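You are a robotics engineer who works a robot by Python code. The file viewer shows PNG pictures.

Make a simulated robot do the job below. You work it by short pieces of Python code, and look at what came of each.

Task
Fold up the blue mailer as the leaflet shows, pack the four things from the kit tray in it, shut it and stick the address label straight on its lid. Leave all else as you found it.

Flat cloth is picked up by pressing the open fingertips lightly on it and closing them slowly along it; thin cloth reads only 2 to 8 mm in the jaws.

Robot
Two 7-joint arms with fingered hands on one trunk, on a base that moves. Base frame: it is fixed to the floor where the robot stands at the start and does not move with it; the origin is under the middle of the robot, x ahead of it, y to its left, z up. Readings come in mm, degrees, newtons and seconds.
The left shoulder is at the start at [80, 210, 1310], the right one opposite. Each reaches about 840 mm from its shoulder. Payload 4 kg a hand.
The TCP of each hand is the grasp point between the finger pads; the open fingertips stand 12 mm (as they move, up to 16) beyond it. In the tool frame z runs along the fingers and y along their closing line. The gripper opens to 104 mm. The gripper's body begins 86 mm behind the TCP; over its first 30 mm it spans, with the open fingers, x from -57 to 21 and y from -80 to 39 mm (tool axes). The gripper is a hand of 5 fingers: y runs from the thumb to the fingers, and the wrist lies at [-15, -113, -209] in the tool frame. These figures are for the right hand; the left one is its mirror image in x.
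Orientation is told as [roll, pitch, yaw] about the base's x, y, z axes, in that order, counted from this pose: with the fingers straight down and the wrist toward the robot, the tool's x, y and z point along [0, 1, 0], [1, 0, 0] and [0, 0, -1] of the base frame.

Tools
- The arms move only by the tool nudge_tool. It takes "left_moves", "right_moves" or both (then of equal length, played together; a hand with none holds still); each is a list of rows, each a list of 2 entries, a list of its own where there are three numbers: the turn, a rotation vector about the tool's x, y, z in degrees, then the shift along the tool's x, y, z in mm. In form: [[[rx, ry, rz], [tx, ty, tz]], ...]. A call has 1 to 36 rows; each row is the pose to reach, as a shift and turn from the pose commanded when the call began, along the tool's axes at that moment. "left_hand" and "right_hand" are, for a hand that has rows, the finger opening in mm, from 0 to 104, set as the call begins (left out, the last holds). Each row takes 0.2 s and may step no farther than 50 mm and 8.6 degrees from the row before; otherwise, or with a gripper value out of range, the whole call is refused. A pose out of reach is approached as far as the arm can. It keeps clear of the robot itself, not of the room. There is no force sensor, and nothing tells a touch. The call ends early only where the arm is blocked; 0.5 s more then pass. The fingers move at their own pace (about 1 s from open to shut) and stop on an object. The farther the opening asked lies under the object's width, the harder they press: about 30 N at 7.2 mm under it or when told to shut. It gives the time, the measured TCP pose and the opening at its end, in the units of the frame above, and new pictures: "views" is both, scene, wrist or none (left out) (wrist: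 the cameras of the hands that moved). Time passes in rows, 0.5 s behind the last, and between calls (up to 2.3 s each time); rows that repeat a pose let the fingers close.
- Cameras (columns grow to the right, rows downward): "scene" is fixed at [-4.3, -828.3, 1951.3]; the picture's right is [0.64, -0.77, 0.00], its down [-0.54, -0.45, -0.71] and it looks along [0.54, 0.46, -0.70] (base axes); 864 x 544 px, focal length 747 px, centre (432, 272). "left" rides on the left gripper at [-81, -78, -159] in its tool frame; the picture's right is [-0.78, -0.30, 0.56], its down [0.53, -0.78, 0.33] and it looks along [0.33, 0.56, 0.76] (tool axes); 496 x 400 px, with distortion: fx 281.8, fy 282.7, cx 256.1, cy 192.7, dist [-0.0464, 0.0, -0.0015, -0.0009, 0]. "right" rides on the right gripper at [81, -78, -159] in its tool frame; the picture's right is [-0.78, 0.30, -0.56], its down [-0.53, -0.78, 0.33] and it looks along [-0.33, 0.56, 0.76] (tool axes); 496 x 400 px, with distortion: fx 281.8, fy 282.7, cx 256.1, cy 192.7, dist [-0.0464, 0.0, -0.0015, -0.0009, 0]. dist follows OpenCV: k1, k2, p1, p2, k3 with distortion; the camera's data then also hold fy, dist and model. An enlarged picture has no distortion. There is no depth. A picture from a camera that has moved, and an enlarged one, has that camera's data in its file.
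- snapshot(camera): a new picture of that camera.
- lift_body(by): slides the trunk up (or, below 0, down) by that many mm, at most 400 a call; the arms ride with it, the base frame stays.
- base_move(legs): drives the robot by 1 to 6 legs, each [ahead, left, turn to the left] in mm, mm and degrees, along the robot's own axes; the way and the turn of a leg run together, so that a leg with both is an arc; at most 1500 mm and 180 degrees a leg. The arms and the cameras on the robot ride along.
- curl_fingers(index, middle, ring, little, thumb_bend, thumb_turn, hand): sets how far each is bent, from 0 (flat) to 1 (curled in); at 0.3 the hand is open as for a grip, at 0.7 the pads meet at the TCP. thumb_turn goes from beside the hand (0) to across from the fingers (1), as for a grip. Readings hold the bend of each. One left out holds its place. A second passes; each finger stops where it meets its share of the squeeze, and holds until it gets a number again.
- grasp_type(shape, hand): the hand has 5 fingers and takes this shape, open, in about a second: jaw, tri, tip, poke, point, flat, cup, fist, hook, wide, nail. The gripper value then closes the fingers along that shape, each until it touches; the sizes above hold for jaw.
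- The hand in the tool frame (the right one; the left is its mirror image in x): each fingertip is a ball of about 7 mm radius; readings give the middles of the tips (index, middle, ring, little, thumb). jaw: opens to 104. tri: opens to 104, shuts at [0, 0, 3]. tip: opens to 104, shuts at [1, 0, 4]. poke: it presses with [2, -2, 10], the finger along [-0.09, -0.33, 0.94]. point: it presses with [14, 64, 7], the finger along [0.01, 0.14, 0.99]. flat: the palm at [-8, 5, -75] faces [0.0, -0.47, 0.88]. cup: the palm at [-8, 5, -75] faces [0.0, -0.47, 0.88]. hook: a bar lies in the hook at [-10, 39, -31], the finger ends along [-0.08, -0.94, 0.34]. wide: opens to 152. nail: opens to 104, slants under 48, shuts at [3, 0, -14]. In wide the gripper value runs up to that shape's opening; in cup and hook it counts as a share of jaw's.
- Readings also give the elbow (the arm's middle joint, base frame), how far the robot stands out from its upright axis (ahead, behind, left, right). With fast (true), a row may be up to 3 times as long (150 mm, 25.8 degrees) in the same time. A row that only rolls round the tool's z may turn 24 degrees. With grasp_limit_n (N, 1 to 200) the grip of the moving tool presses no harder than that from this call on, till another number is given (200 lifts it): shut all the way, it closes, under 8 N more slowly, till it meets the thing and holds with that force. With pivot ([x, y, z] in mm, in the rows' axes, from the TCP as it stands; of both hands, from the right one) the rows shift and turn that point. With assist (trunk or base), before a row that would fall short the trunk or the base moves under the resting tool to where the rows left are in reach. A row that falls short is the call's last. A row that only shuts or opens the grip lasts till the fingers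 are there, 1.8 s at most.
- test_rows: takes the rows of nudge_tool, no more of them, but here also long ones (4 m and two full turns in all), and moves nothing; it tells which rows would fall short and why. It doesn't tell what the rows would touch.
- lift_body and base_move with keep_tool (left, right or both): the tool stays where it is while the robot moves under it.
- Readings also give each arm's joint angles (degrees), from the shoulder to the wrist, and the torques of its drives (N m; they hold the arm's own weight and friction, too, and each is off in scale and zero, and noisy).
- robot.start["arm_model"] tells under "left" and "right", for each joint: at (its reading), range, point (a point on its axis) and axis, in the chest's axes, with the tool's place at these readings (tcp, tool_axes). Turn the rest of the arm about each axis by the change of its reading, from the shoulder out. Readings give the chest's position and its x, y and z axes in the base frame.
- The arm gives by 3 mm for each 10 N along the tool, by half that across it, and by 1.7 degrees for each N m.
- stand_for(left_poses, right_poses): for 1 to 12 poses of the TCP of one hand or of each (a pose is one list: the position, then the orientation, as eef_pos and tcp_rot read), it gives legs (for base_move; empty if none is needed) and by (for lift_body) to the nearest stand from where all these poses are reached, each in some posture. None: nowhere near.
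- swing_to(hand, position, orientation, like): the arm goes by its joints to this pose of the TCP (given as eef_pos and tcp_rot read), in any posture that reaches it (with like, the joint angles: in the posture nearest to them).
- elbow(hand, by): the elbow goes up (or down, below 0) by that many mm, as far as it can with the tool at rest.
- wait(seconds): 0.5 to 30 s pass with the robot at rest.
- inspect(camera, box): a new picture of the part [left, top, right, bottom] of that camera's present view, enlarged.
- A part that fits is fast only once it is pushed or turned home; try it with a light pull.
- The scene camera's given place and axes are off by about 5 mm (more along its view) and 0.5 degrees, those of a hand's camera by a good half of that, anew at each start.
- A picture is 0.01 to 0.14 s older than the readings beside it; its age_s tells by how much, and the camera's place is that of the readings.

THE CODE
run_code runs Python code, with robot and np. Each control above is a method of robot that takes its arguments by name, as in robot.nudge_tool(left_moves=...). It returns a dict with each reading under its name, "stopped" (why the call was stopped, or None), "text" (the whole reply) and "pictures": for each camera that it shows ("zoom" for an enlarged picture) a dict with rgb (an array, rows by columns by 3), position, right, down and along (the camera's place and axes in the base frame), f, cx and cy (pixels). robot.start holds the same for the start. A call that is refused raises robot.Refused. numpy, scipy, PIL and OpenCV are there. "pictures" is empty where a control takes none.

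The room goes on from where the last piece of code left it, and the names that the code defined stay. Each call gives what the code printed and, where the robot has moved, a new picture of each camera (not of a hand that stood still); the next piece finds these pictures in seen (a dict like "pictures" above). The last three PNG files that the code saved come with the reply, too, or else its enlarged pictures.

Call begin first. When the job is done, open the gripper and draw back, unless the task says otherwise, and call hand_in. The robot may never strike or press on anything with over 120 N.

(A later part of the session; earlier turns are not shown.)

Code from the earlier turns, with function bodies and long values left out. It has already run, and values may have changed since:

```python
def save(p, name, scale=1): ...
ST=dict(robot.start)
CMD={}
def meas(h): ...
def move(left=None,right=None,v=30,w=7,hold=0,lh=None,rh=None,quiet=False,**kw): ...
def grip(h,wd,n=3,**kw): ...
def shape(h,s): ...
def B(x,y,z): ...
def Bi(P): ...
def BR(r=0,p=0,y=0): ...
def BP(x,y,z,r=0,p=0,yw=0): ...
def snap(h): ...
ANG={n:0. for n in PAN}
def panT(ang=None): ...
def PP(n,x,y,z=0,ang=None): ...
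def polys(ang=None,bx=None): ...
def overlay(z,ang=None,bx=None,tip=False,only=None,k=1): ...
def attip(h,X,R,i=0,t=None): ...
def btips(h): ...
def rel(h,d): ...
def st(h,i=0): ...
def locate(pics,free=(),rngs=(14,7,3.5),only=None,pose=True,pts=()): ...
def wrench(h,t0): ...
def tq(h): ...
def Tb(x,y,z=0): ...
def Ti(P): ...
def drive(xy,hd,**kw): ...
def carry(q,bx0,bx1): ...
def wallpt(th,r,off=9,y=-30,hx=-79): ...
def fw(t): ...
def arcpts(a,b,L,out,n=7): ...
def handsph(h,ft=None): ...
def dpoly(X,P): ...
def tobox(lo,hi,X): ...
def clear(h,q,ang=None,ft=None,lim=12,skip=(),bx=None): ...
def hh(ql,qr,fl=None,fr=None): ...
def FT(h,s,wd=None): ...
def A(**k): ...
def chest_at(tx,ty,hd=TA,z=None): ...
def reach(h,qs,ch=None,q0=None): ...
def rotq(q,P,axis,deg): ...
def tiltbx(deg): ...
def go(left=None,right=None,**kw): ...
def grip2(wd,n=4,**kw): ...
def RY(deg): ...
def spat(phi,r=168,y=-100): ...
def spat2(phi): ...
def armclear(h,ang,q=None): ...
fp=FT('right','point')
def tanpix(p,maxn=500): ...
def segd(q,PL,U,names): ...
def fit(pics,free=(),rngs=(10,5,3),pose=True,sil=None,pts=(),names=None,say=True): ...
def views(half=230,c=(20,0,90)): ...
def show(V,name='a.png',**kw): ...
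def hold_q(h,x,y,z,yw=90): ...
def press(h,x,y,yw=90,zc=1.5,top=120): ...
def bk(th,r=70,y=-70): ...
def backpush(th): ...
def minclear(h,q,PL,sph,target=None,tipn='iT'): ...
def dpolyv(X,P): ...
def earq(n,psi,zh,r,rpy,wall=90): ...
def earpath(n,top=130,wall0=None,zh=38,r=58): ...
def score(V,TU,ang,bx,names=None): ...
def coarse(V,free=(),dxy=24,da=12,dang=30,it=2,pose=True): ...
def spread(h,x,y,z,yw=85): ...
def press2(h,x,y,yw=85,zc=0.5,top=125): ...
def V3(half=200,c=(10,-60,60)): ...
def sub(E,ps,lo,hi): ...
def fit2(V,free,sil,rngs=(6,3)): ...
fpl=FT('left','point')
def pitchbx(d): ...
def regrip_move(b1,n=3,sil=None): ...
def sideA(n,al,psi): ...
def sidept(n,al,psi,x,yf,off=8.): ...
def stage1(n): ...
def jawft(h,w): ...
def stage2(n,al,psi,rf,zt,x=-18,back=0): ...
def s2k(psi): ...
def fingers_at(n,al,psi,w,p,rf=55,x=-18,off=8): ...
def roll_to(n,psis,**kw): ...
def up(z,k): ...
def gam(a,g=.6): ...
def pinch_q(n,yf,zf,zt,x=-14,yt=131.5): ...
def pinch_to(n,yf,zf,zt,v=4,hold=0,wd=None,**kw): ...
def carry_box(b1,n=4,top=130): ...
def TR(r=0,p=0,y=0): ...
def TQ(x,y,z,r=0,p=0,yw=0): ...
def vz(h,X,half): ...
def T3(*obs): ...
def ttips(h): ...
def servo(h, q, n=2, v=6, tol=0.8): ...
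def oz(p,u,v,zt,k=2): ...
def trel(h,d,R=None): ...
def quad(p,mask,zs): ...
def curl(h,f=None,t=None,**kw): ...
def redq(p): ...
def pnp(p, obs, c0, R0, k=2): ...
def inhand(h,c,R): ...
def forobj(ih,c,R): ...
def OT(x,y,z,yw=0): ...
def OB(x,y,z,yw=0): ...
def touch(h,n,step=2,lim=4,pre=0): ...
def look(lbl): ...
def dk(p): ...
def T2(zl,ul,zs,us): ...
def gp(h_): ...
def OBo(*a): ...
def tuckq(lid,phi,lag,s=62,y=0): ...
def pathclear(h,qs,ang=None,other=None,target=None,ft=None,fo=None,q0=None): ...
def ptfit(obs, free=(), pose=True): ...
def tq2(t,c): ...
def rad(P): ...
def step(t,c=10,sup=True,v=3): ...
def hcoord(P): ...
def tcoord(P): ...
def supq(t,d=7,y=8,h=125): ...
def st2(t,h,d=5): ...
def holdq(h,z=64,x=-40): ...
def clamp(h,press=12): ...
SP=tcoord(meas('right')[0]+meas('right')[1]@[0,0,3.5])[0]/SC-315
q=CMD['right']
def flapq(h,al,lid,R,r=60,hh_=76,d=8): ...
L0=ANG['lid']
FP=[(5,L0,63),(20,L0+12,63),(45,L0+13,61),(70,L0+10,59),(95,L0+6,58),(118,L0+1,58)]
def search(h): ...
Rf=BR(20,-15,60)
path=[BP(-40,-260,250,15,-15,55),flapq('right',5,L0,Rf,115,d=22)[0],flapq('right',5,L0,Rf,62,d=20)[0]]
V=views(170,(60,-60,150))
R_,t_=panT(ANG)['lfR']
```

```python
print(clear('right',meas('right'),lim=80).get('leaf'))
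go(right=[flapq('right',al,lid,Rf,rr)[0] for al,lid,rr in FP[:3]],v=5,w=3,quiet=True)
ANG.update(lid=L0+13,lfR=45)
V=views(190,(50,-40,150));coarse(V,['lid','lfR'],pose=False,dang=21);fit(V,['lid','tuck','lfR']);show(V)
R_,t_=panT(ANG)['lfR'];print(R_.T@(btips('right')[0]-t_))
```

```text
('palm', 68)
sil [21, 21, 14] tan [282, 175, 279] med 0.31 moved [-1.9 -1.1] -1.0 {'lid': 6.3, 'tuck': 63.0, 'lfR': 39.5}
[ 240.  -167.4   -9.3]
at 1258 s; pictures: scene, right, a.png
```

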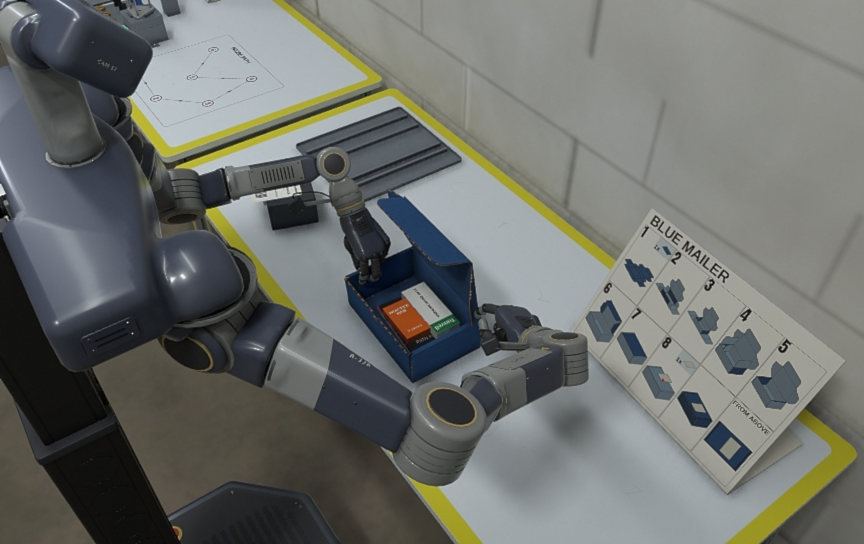

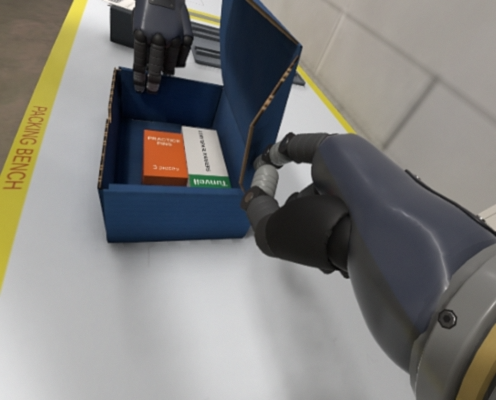

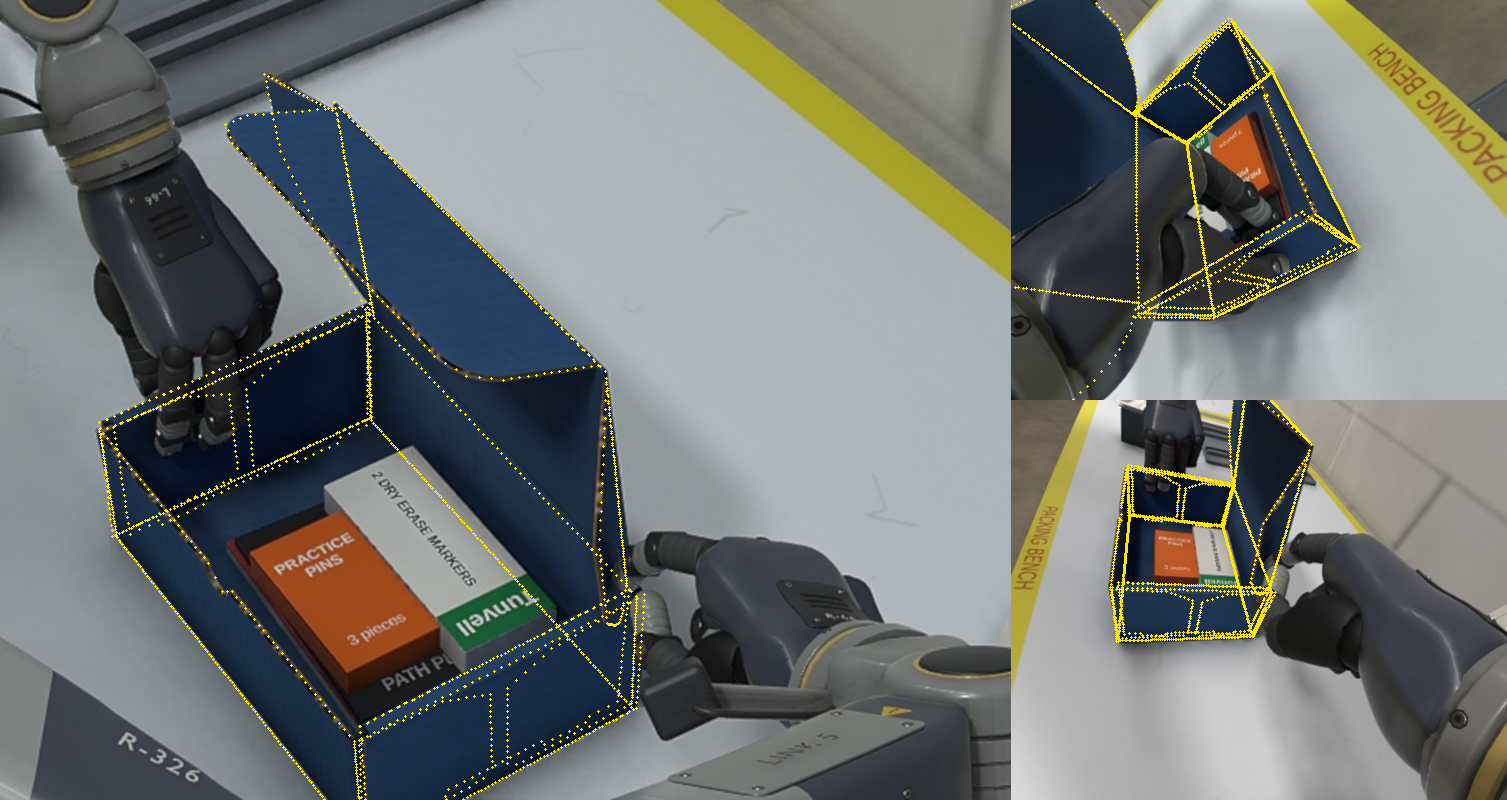

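```python
Rf2=BR(15,-12,68)
go(right=[flapq('right',70,5,Rf,59)[0],flapq('right',95,1,Rf2,58)[0],flapq('right',116,-4,Rf2,57)[0]],v=5,w=3,quiet=True)
ANG.update(lid=-4,lfR=114)
V=views(190,(50,-40,150));coarse(V,['lid','lfR'],pose=False,dang=15);fit(V,['lid','tuck','lfR']);show(V)
R_,t_=panT(ANG)['lfR'];print(R_.T@(btips('right')[0]-t_))
```

```text
sil [14, 21, 16] tan [281, 223, 284] med 0.24 moved [-0.1 -0.5] -0.1 {'lid': -0.2, 'tuck': 62.8, 'lfR': 121.2}
[ 242.9 -165.5   -8.4]
at 1262 s; pictures: scene, right, a.png
```

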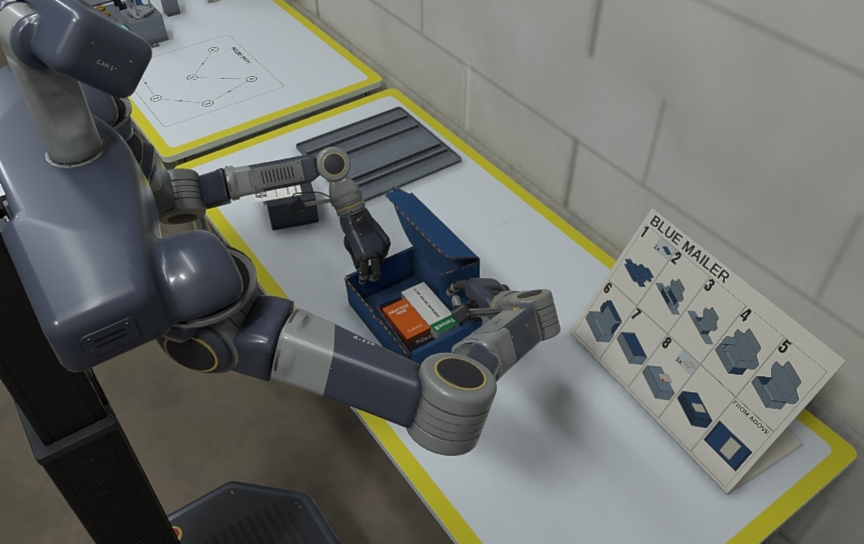

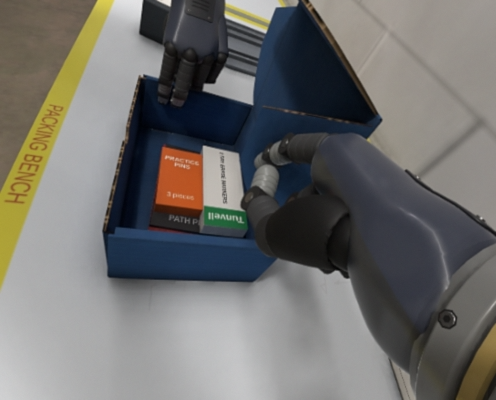

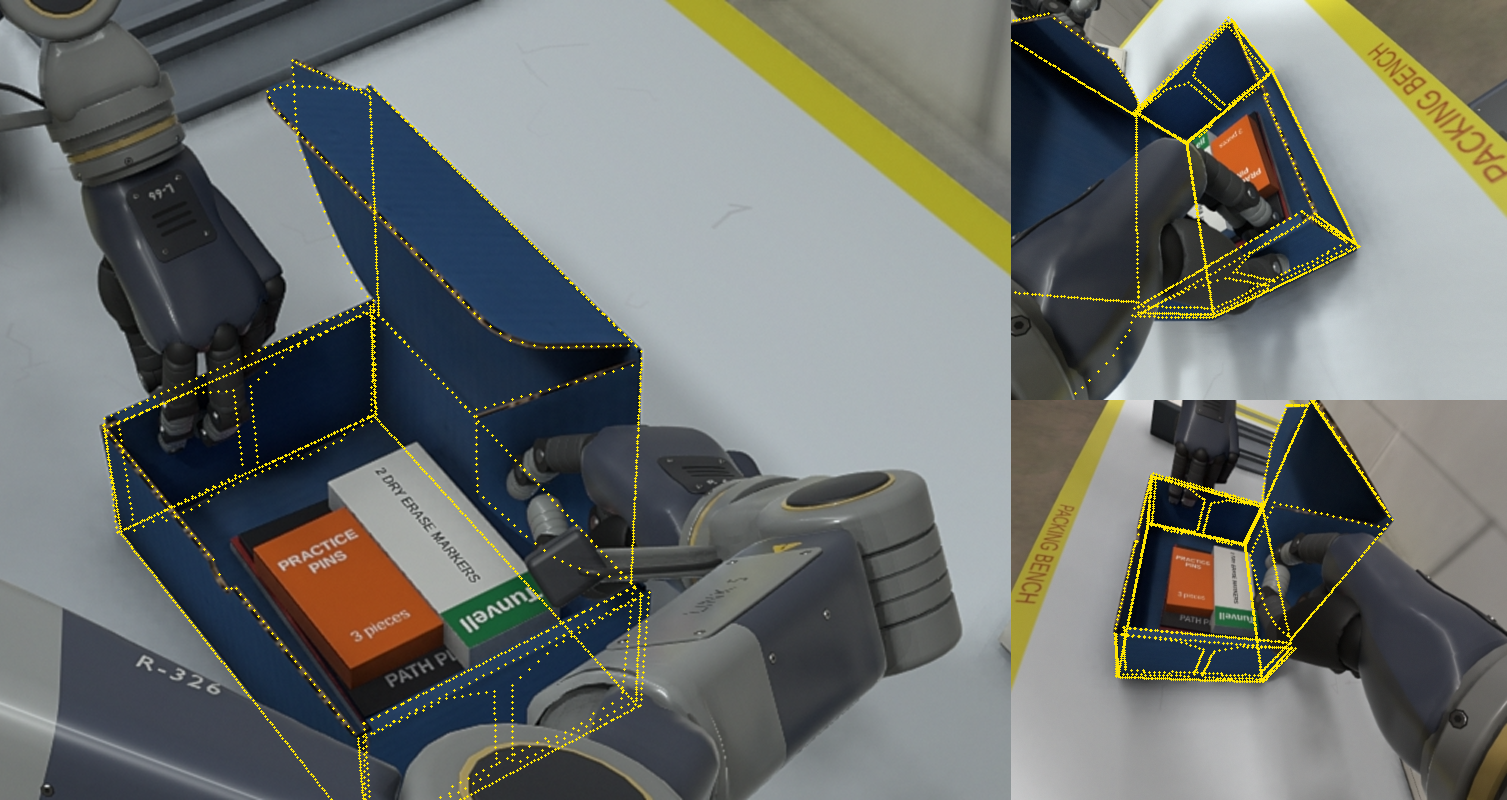

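```python
go(right=[flapq('right',95,0,Rf2,57)[0],flapq('right',75,0,Rf2,60,d=14)[0]],v=6,w=3,quiet=True)
go(right=[rel('right',[-30,-50,10]),BP(-70,-230,230,5,-15,55)],v=25,quiet=True)
ANG.update(lfR=88)
V=views(190,(50,-40,150));coarse(V,['lid','lfR'],pose=False,dang=15);fit(V,['lid','tuck','lfR']);show(V)
```

```text
sil [17, 20, 35] tan [285, 174, 233] med 0.27 moved [-0.1 -0.5] 0.0 {'lid': -1.1, 'tuck': 63.7, 'lfR': 78.4}
at 1266 s; pictures: scene, right, a.png
```

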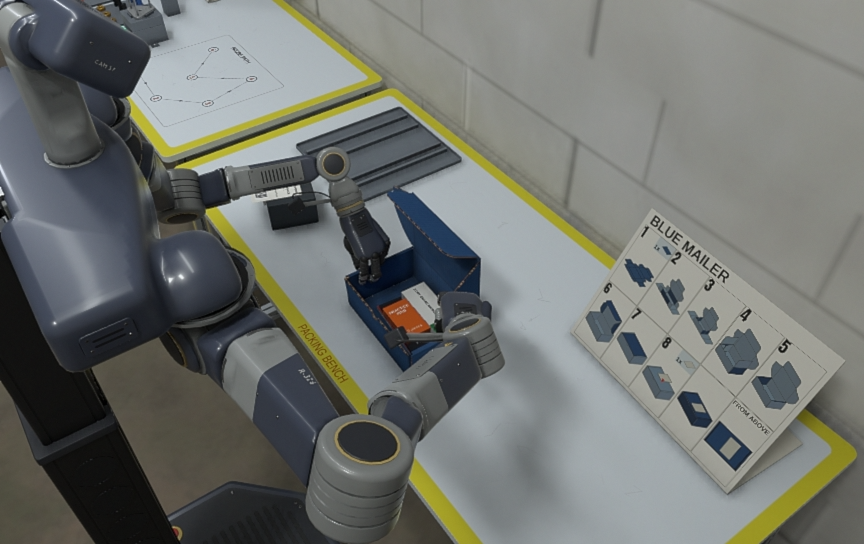

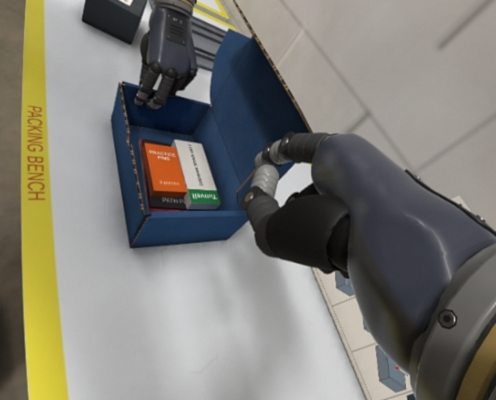

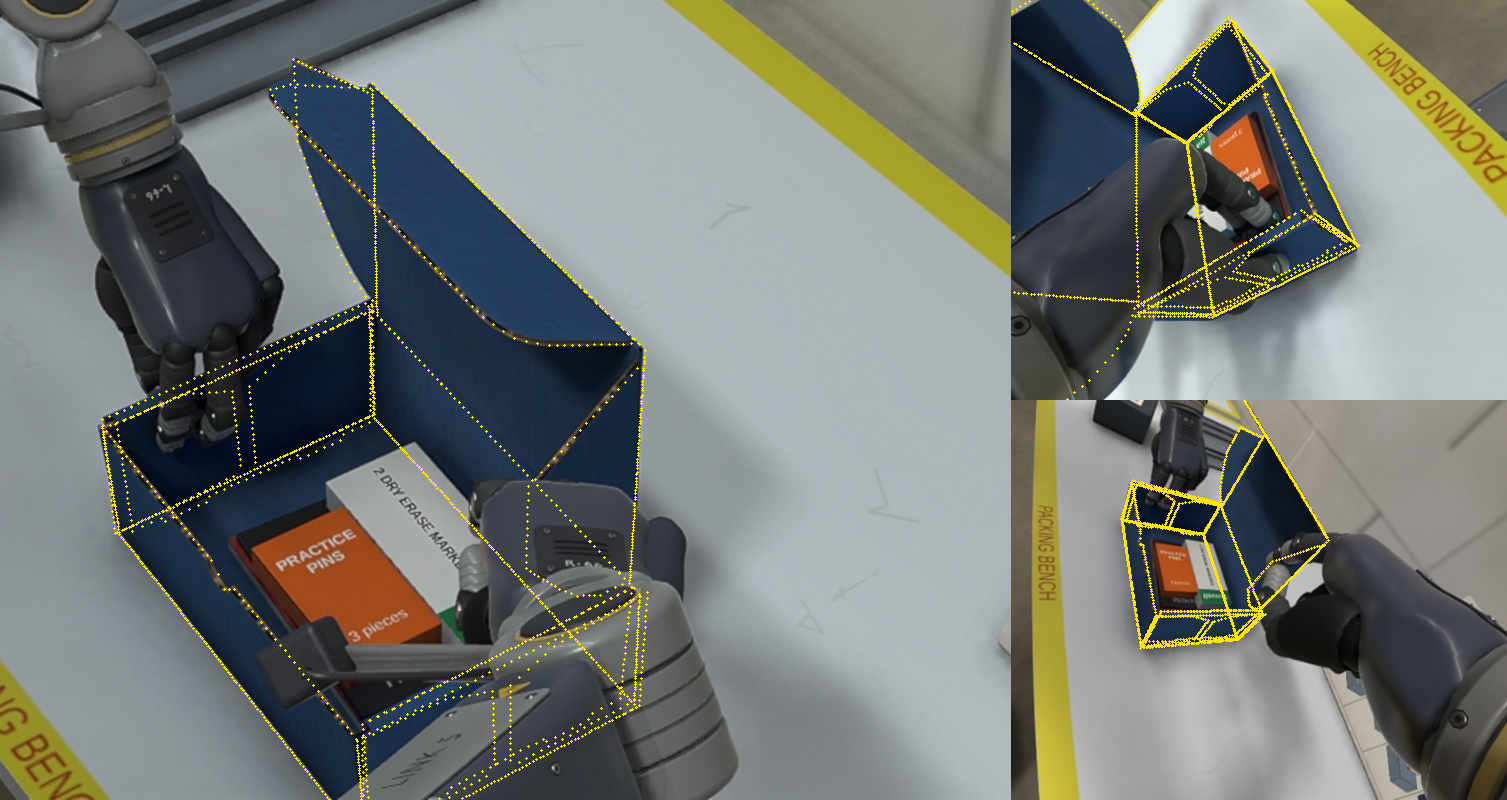

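```python
SR=handsph('right',fp)
for R_ in(Rf2,BR(5,-10,68),BR(0,-10,60),BR(0,-15,70),BR(5,-20,60)):
    q,a=flapq('right',130,-2,R_,60);print(minclear('right',q,polys(a),SR,'lfR'),reach('right',q))
Rf3=BR(5,-12,66)
path=[flapq('right',75,-1,Rf2,60,d=40)[0],flapq('right',80,-1,Rf2,60)[0]];print(pathclear('right',path,target='lfR'))
go(right=path,v=20,quiet=True)
go(right=[flapq('right',105,-1,Rf2,60)[0],flapq('right',128,-2,Rf3,60)[0]],v=5,w=3,quiet=True)
ANG.update(lid=-2,lfR=130)
V=views(190,(50,-40,150));coarse(V,['lid','lfR'],pose=False,dang=9);fit(V,['lid','tuck','lfR']);show(V)
R_,t_=panT(ANG)['lfR'];print(R_.T@(btips('right')[0]-t_))
```

```text
(np.float64(8.847313711299687), 'lfR', np.str_('i')) [(0.0, 26, 65)]
(np.float64(9.20776054871905), 'lfR', np.str_('i')) [(0.0, 26, 77)]
(np.float64(9.727692616508882), 'lfR', np.str_('i')) [(0.0, 27, 89)]
(np.float64(10.515955451530521), 'lfR', np.str_('i')) [(0.0, 27, 79)]
(np.float64(11.573036079643403), 'lfR', np.str_('i')) [(0.0, 29, 82)]
[(44, 'lfR', 'i', 999), (9, 'lfR', 'i', 999)]
sil [18, 20, 30] tan [270, 237, 268] med 0.23 moved [-0.3  0.7] -0.2 {'lid': -3.3, 'tuck': 62.9, 'lfR': 127.9}
[ 235.9 -174.8   -8.6]
at 1271 s; pictures: scene, right, a.png
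```

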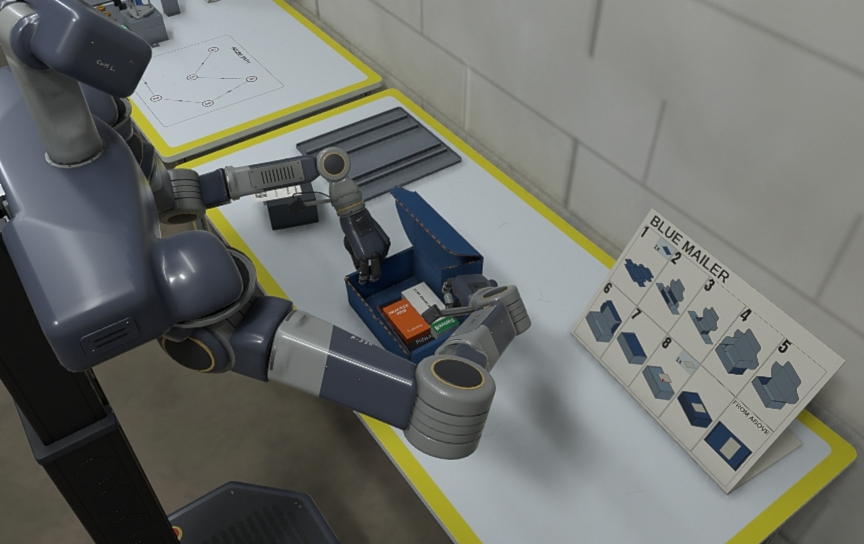

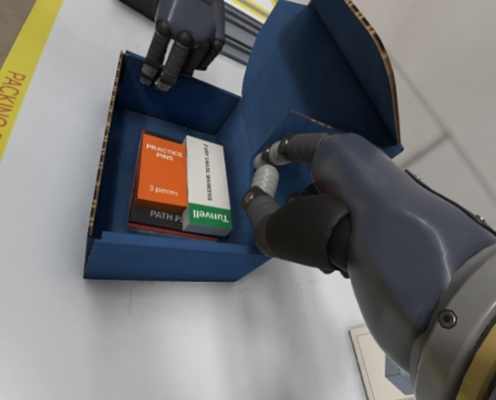

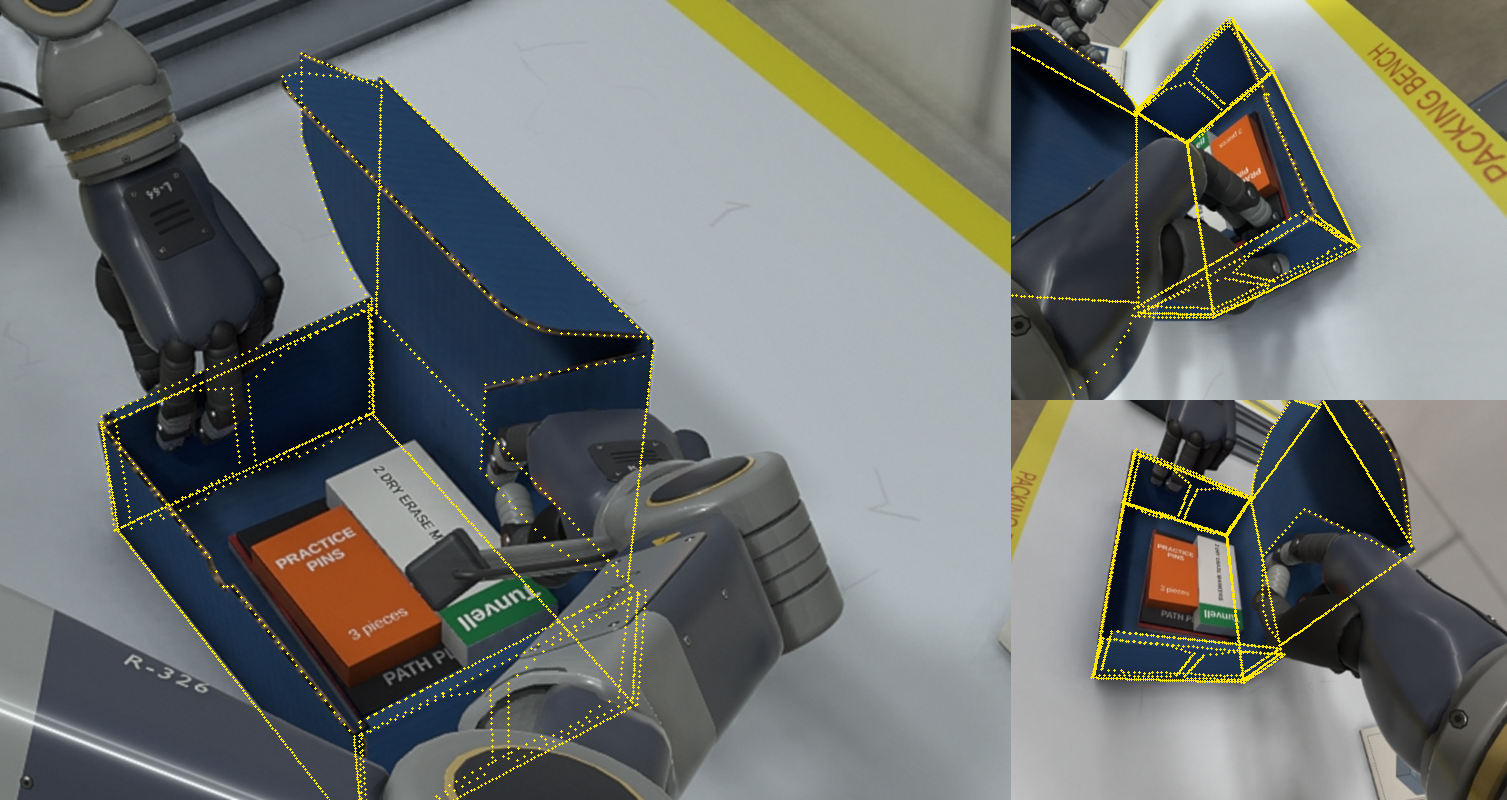

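```python
go(right=flapq('right',133,-3.5,Rf3,59)[0],v=2,w=3,quiet=True)
V=views(190,(50,-40,150));fit(V,['lid','tuck','lfR'],pose=False)
go(right=[flapq('right',105,-2,Rf2,59)[0],flapq('right',80,-2,Rf2,60,d=14)[0]],v=6,w=3,quiet=True)
go(right=[rel('right',[-30,-50,10]),BP(-110,-150,240,0,-20,45)],v=25,quiet=True)
ANG.update(lfR=88)
V=views(190,(50,-40,150));coarse(V,['lid','lfR'],pose=False,dang=9);fit(V,['lid','tuck','lfR']);show(V)
```

```text
sil [18, 18, 17] tan [268, 237, 259] med 0.27 moved [ 0. -0.] 0.0 {'lid': -5.4, 'tuck': 61.6, 'lfR': 132.8}
sil [14, 24, 40] tan [298, 206, 291] med 0.24 moved [ 0.3 -0.3] 0.1 {'lid': -5.4, 'tuck': 62.9, 'lfR': 91.6}
at 1278 s; pictures: scene, right, a.png
```

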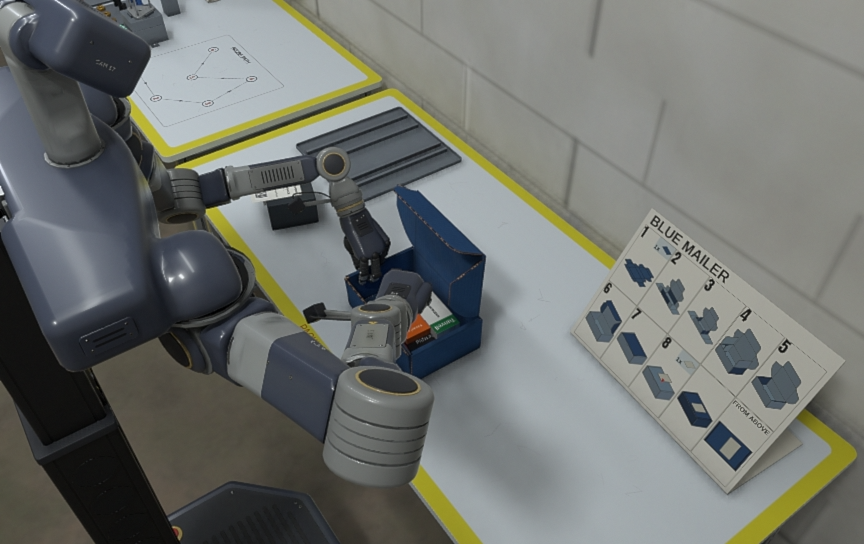

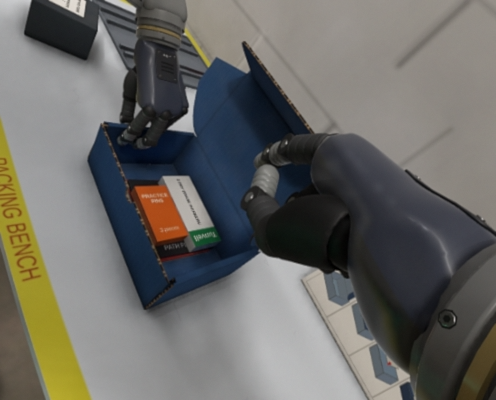

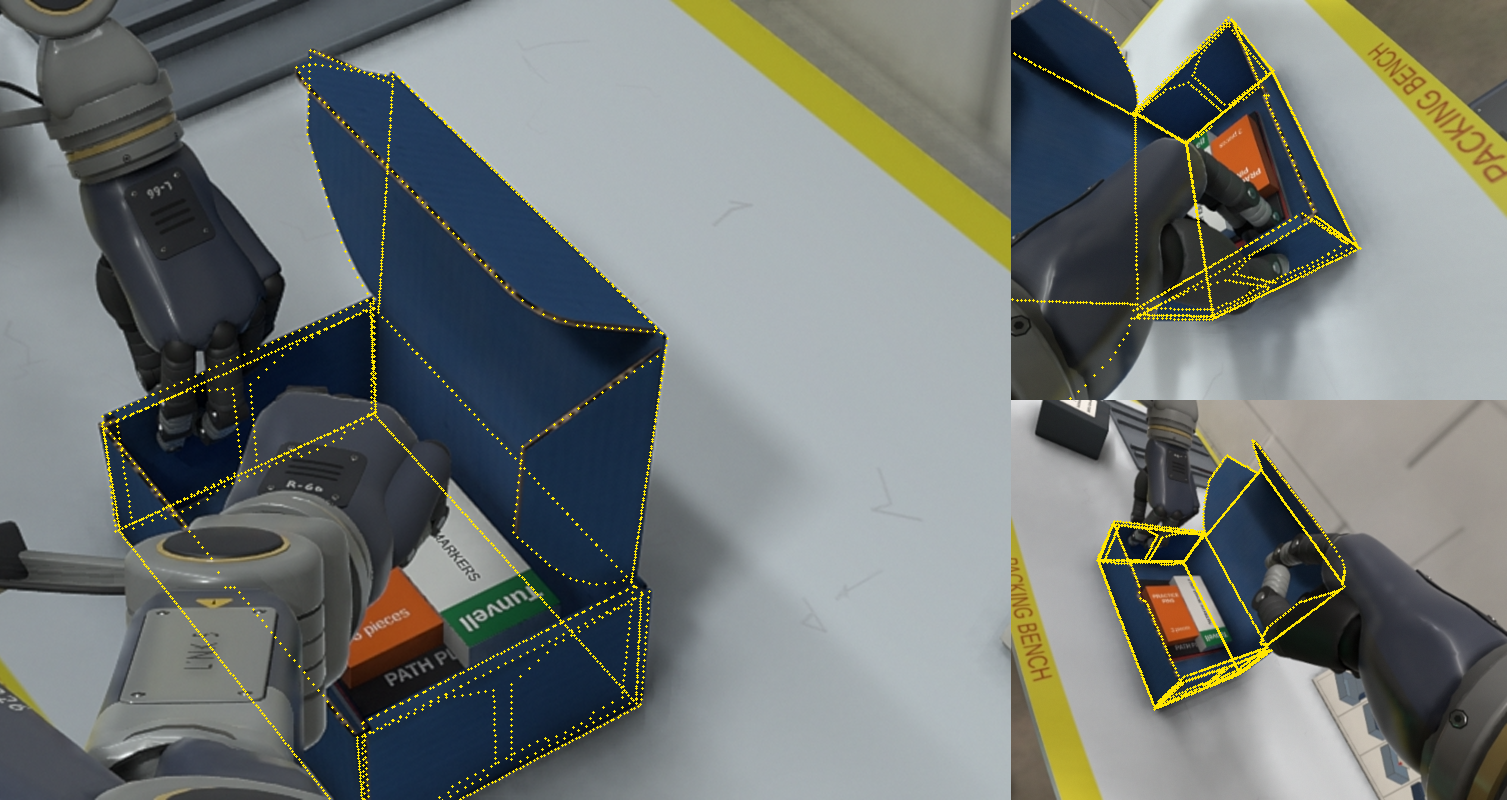

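```python
import inspect as _i
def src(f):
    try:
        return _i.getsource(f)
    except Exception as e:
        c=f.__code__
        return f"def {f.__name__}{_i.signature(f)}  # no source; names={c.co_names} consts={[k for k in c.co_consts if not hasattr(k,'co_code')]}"
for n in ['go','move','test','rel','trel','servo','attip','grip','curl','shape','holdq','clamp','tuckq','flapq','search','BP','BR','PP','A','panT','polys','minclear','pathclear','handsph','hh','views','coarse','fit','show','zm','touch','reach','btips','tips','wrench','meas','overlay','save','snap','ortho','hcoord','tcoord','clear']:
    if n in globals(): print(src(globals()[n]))
```

```text
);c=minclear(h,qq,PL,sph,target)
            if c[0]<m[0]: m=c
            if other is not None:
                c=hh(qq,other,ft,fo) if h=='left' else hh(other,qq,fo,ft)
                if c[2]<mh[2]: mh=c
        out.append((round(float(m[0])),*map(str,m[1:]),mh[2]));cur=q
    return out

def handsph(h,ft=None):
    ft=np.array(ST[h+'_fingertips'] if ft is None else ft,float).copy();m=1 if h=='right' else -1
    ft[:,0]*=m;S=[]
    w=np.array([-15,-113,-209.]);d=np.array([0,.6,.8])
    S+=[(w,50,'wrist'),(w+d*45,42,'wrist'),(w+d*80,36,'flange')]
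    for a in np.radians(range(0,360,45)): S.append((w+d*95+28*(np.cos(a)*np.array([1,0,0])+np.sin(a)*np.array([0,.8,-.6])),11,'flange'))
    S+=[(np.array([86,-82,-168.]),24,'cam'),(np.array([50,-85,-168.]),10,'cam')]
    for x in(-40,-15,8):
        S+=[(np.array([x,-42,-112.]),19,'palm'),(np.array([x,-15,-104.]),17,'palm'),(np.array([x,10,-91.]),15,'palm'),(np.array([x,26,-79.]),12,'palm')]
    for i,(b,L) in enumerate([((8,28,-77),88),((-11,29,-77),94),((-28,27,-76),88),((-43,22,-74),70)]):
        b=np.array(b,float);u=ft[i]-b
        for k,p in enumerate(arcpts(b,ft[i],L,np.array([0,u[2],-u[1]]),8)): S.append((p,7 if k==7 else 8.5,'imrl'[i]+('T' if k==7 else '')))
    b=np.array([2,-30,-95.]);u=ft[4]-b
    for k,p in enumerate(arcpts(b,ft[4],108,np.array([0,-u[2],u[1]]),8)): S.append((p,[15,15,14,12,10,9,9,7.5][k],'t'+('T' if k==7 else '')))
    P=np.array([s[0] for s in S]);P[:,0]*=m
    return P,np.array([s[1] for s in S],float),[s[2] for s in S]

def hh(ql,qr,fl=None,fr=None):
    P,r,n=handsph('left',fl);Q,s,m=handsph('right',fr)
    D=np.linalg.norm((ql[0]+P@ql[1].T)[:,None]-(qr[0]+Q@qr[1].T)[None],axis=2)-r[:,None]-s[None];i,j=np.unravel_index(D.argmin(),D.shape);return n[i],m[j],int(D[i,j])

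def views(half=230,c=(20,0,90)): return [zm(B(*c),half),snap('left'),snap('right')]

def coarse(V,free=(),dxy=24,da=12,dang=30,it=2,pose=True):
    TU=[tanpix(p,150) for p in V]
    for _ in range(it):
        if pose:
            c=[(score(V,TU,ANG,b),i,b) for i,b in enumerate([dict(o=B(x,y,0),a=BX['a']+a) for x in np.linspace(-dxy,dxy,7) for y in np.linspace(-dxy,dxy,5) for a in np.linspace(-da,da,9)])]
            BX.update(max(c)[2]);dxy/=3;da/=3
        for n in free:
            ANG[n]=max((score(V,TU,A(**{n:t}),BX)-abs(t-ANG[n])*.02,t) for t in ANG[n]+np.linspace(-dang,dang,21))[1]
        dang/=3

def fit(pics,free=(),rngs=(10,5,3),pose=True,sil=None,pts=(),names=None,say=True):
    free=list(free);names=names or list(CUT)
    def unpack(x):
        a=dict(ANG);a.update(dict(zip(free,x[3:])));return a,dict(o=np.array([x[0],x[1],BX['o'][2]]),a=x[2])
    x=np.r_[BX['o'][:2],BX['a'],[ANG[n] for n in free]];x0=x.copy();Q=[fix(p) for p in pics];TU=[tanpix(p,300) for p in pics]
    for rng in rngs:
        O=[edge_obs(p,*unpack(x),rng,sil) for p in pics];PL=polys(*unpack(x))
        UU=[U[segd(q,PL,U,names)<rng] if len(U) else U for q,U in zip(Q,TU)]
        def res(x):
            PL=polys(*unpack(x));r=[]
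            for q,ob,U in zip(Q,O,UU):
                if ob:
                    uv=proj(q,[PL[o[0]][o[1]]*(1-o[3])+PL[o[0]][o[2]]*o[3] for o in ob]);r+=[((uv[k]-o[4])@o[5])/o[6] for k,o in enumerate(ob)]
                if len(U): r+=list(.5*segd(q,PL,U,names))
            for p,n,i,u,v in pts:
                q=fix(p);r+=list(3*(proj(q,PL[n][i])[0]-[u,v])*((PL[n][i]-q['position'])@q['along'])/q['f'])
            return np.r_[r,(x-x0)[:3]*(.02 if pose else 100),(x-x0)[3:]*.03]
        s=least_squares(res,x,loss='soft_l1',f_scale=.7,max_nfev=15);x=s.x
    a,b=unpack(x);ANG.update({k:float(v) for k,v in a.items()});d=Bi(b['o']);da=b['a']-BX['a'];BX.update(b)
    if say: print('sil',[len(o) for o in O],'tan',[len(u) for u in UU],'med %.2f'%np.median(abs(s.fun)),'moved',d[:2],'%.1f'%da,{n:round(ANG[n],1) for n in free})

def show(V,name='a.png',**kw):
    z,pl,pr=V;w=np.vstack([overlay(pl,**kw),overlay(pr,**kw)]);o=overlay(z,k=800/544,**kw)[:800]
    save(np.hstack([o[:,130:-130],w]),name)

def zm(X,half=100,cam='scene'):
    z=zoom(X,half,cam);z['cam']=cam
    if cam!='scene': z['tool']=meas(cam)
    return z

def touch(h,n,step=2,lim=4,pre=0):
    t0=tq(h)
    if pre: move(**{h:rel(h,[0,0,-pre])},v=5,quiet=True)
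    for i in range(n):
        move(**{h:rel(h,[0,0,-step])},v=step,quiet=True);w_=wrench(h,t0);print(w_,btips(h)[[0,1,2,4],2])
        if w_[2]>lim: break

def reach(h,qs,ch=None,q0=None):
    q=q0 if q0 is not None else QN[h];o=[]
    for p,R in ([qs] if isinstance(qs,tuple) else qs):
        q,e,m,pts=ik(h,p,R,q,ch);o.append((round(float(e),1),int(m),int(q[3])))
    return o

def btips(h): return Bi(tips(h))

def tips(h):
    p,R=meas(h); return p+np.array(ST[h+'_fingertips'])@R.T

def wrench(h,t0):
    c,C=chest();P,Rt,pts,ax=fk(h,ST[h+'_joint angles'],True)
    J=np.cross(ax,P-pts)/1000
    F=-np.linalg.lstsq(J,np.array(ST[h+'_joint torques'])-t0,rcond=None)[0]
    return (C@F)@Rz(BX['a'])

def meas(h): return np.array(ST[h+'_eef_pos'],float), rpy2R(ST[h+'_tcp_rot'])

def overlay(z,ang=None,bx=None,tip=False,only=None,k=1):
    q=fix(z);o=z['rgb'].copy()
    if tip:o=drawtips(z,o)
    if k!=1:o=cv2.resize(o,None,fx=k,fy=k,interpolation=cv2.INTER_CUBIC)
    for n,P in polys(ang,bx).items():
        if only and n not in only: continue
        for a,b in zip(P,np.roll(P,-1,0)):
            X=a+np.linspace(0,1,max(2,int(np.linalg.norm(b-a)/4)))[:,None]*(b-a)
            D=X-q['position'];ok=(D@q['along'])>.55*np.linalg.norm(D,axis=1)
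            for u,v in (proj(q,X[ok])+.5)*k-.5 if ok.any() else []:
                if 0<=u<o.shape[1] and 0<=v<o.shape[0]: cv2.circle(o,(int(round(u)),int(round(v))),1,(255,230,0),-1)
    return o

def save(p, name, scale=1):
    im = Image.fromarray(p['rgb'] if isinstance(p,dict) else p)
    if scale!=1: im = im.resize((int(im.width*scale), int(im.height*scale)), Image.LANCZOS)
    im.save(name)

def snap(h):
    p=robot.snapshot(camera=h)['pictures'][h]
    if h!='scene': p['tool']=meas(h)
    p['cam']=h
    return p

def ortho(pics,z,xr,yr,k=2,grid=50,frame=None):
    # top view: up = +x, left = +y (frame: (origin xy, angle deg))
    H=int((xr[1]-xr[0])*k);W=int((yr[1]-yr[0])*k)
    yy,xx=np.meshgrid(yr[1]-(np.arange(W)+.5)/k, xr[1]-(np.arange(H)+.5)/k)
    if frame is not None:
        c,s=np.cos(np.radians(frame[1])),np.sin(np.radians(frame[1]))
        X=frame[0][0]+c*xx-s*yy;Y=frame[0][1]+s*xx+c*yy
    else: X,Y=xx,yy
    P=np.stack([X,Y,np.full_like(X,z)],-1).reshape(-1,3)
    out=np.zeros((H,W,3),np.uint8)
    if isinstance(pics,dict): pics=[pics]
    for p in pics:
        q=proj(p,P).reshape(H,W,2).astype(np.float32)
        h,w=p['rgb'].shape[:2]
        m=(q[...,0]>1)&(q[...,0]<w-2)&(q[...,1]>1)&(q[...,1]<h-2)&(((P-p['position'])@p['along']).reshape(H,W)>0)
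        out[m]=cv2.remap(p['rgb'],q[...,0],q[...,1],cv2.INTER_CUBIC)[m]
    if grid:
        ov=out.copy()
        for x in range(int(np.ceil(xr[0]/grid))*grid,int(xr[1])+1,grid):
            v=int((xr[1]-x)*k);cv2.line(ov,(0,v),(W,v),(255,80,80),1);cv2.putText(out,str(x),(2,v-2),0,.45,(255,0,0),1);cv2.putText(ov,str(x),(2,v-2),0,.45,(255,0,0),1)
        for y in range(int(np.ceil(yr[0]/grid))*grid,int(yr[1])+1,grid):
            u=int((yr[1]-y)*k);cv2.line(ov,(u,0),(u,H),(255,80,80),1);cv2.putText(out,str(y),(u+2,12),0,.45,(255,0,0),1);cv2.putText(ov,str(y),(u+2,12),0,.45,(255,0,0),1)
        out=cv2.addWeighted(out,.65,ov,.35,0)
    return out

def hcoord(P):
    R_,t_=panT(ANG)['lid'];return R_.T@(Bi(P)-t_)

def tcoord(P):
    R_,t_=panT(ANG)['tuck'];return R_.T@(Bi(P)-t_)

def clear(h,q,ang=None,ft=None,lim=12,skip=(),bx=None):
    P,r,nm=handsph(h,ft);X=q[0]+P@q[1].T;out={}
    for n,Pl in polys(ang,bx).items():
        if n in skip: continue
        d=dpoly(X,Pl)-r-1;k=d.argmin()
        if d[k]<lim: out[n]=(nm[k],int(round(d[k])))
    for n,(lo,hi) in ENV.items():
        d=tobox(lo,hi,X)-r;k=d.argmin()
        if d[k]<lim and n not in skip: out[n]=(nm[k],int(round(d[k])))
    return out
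at 1278 s; pictures: none, as the robot has not moved
```

```python
V=views(260,(20,0,120));show(V)
print(ST['left_grip_width'],ST['right_grip_width'],Bi(meas('left')[0]),Bi(meas('right')[0]))
save(snap('scene'),'b.png')
```

```text
1.2 0.0 [-40.8 117.9  64.3] [-110.7 -147.4  239. ]
at 1278 s; pictures: a.png, b.png
```

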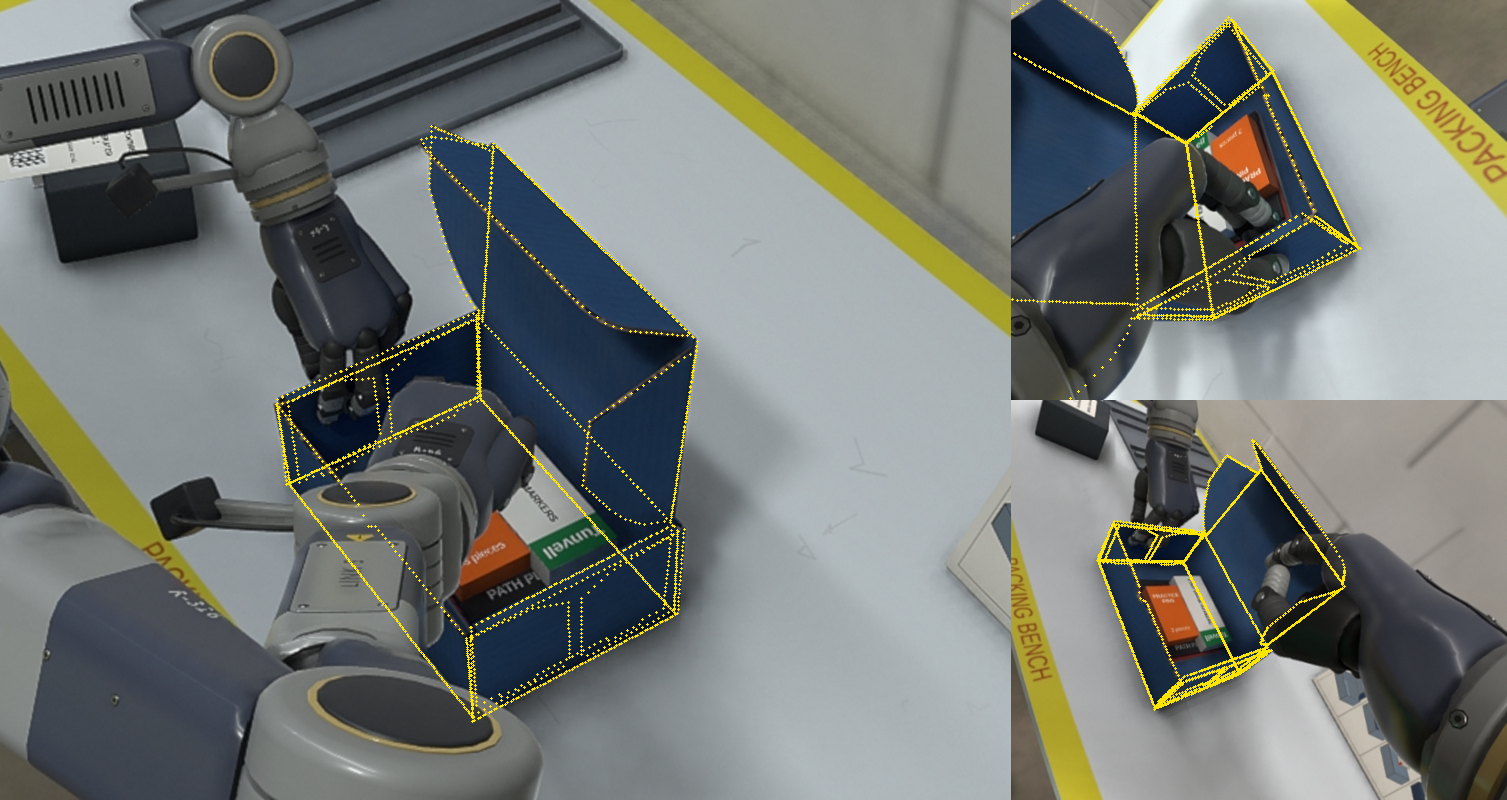

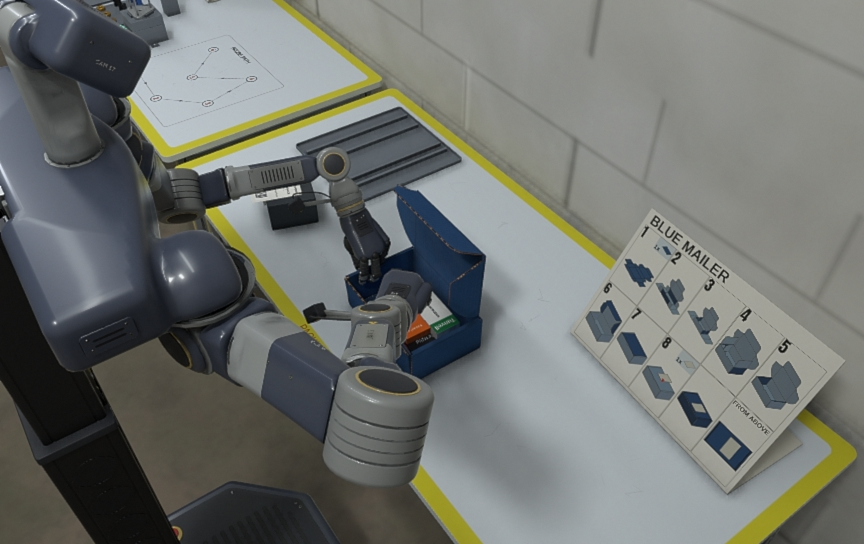

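```python
ft_tri_shut=np.array(ST['left_fingertips'],float).copy();ft_tri_shut[:,0]*=-1
print(np.round(ft_tri_shut))
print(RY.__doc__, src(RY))
for x in(-40,-50,-60):
  for tilt in(0,15,25,35):
    q0=holdq('right',64,x);q=(q0[0],RY(-tilt)@q0[1]);q2=(q0[0],RY(tilt)@q0[1])
    for qq,t in((q,-tilt),(q2,tilt)):
        print(x,t,np.round(Bi(qq[0]+qq[1]@np.array([-15,-113,-209.]))),[ {k:v for k,v in clear('right',qq,A(lid=l),ft_tri_shut,lim=15).items() if k not in('soR','siR','stR','feR','beR')} for l in(-5,14)],reach('right',qq))
```

```text
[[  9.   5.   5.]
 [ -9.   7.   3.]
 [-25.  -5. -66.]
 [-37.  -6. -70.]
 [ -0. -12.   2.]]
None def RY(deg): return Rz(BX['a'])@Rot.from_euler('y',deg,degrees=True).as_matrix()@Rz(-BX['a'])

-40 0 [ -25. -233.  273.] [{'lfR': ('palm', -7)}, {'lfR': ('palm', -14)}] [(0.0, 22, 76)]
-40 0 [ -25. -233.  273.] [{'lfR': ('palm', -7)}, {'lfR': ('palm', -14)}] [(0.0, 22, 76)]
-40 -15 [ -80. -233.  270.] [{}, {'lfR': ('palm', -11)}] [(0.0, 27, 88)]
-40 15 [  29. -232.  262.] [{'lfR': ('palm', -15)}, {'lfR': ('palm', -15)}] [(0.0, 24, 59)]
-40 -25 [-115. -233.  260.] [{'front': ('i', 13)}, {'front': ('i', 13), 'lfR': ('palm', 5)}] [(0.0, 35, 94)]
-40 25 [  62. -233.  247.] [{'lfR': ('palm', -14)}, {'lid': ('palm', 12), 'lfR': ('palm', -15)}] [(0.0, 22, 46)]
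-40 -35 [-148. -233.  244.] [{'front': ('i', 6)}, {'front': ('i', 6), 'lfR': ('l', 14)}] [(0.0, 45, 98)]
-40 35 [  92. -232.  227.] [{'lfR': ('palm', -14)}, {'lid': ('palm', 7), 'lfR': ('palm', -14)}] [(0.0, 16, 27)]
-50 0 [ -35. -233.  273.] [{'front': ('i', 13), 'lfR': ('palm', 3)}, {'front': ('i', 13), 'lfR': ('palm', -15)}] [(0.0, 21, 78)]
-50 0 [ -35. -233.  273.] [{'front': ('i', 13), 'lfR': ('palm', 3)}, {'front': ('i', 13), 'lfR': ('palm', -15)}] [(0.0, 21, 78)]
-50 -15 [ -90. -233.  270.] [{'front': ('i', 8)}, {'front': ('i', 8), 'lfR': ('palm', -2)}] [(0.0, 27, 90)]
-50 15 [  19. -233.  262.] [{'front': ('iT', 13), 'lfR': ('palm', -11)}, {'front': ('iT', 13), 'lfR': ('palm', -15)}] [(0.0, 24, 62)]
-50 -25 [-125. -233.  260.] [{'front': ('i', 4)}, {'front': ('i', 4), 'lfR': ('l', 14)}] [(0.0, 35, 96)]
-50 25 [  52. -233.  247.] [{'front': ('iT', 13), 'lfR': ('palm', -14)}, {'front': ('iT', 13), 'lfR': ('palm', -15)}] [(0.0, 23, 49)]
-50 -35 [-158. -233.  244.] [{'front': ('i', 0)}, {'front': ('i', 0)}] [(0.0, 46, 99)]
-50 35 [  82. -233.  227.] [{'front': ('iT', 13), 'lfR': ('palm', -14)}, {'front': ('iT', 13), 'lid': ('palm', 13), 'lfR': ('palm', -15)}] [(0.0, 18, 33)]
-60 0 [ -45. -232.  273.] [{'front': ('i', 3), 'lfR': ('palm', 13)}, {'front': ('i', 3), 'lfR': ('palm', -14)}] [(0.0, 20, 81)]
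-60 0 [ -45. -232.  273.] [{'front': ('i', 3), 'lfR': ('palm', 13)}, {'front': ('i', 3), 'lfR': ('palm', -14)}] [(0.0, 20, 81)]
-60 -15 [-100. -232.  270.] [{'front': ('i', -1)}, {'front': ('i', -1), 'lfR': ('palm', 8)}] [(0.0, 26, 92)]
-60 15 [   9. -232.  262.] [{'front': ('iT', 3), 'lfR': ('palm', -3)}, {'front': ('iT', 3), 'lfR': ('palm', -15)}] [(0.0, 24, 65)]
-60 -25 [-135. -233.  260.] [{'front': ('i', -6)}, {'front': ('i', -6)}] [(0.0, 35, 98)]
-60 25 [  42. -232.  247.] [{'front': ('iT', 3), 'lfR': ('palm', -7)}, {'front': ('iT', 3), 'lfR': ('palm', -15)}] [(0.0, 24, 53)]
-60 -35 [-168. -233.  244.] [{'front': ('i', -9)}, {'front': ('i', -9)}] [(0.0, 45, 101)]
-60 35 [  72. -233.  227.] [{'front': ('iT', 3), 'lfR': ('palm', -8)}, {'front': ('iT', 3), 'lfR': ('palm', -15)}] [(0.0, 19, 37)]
at 1278 s; pictures: none, as the robot has not moved
```

```python
move(left=rel('left',[0,0,12]),v=3,quiet=True)
grip('left',45,5)
print(Bi(meas('left')[0]),ST['left_grip_width'])
ft_tri45=np.array(ST['left_fingertips'],float).copy()
print(pathclear('left',[holdq('left',125),holdq('left',190,-70)],other=CMD['right']))
go(left=[holdq('left',125),holdq('left',190,-70)],v=25)
ft_tri45[:,0]*=-1
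def holdq2(h,z=64,x=-36,t=-30):
    q=holdq(h,z,x);return (q[0],RY(t)@q[1])
qs=[holdq2('right',190,-90),holdq2('right',125,-50),holdq2('right',90,-36),holdq2('right',66)]
print(pathclear('right',qs,other=CMD['left'],ft=ft_tri45),reach('right',qs))
print(clear('right',qs[-1],None,ft_tri45,lim=20))
```

```text
[-42.7 120.1  67. ] 44.8
[(17, 'soL', 'tT', 180), (35, 'tuck', 'palm', 156)]
left at [718.5 -18.2 992.2] err [ 3.2  0.1 -1.3] rot err 0.2 grip 44.8 q [ 45.  47. -61.  92.  77. -94. -58.]
[(85, 'lfR', 'mT', 128), (34, 'stR', 'iT', 127), (18, 'soR', 'tT', 134), (15, 'front', 'i', 145)] [(0.0, 19, 121), (0.0, 31, 107), (0.0, 36, 99), (0.0, 40, 96)]
{'front': ('i', 15), 'feR': ('tT', 20), 'soR': ('tT', 18), 'stR': ('r', 16), 'siR': ('r', 16)}
at 1284 s; pictures: scene, left
```

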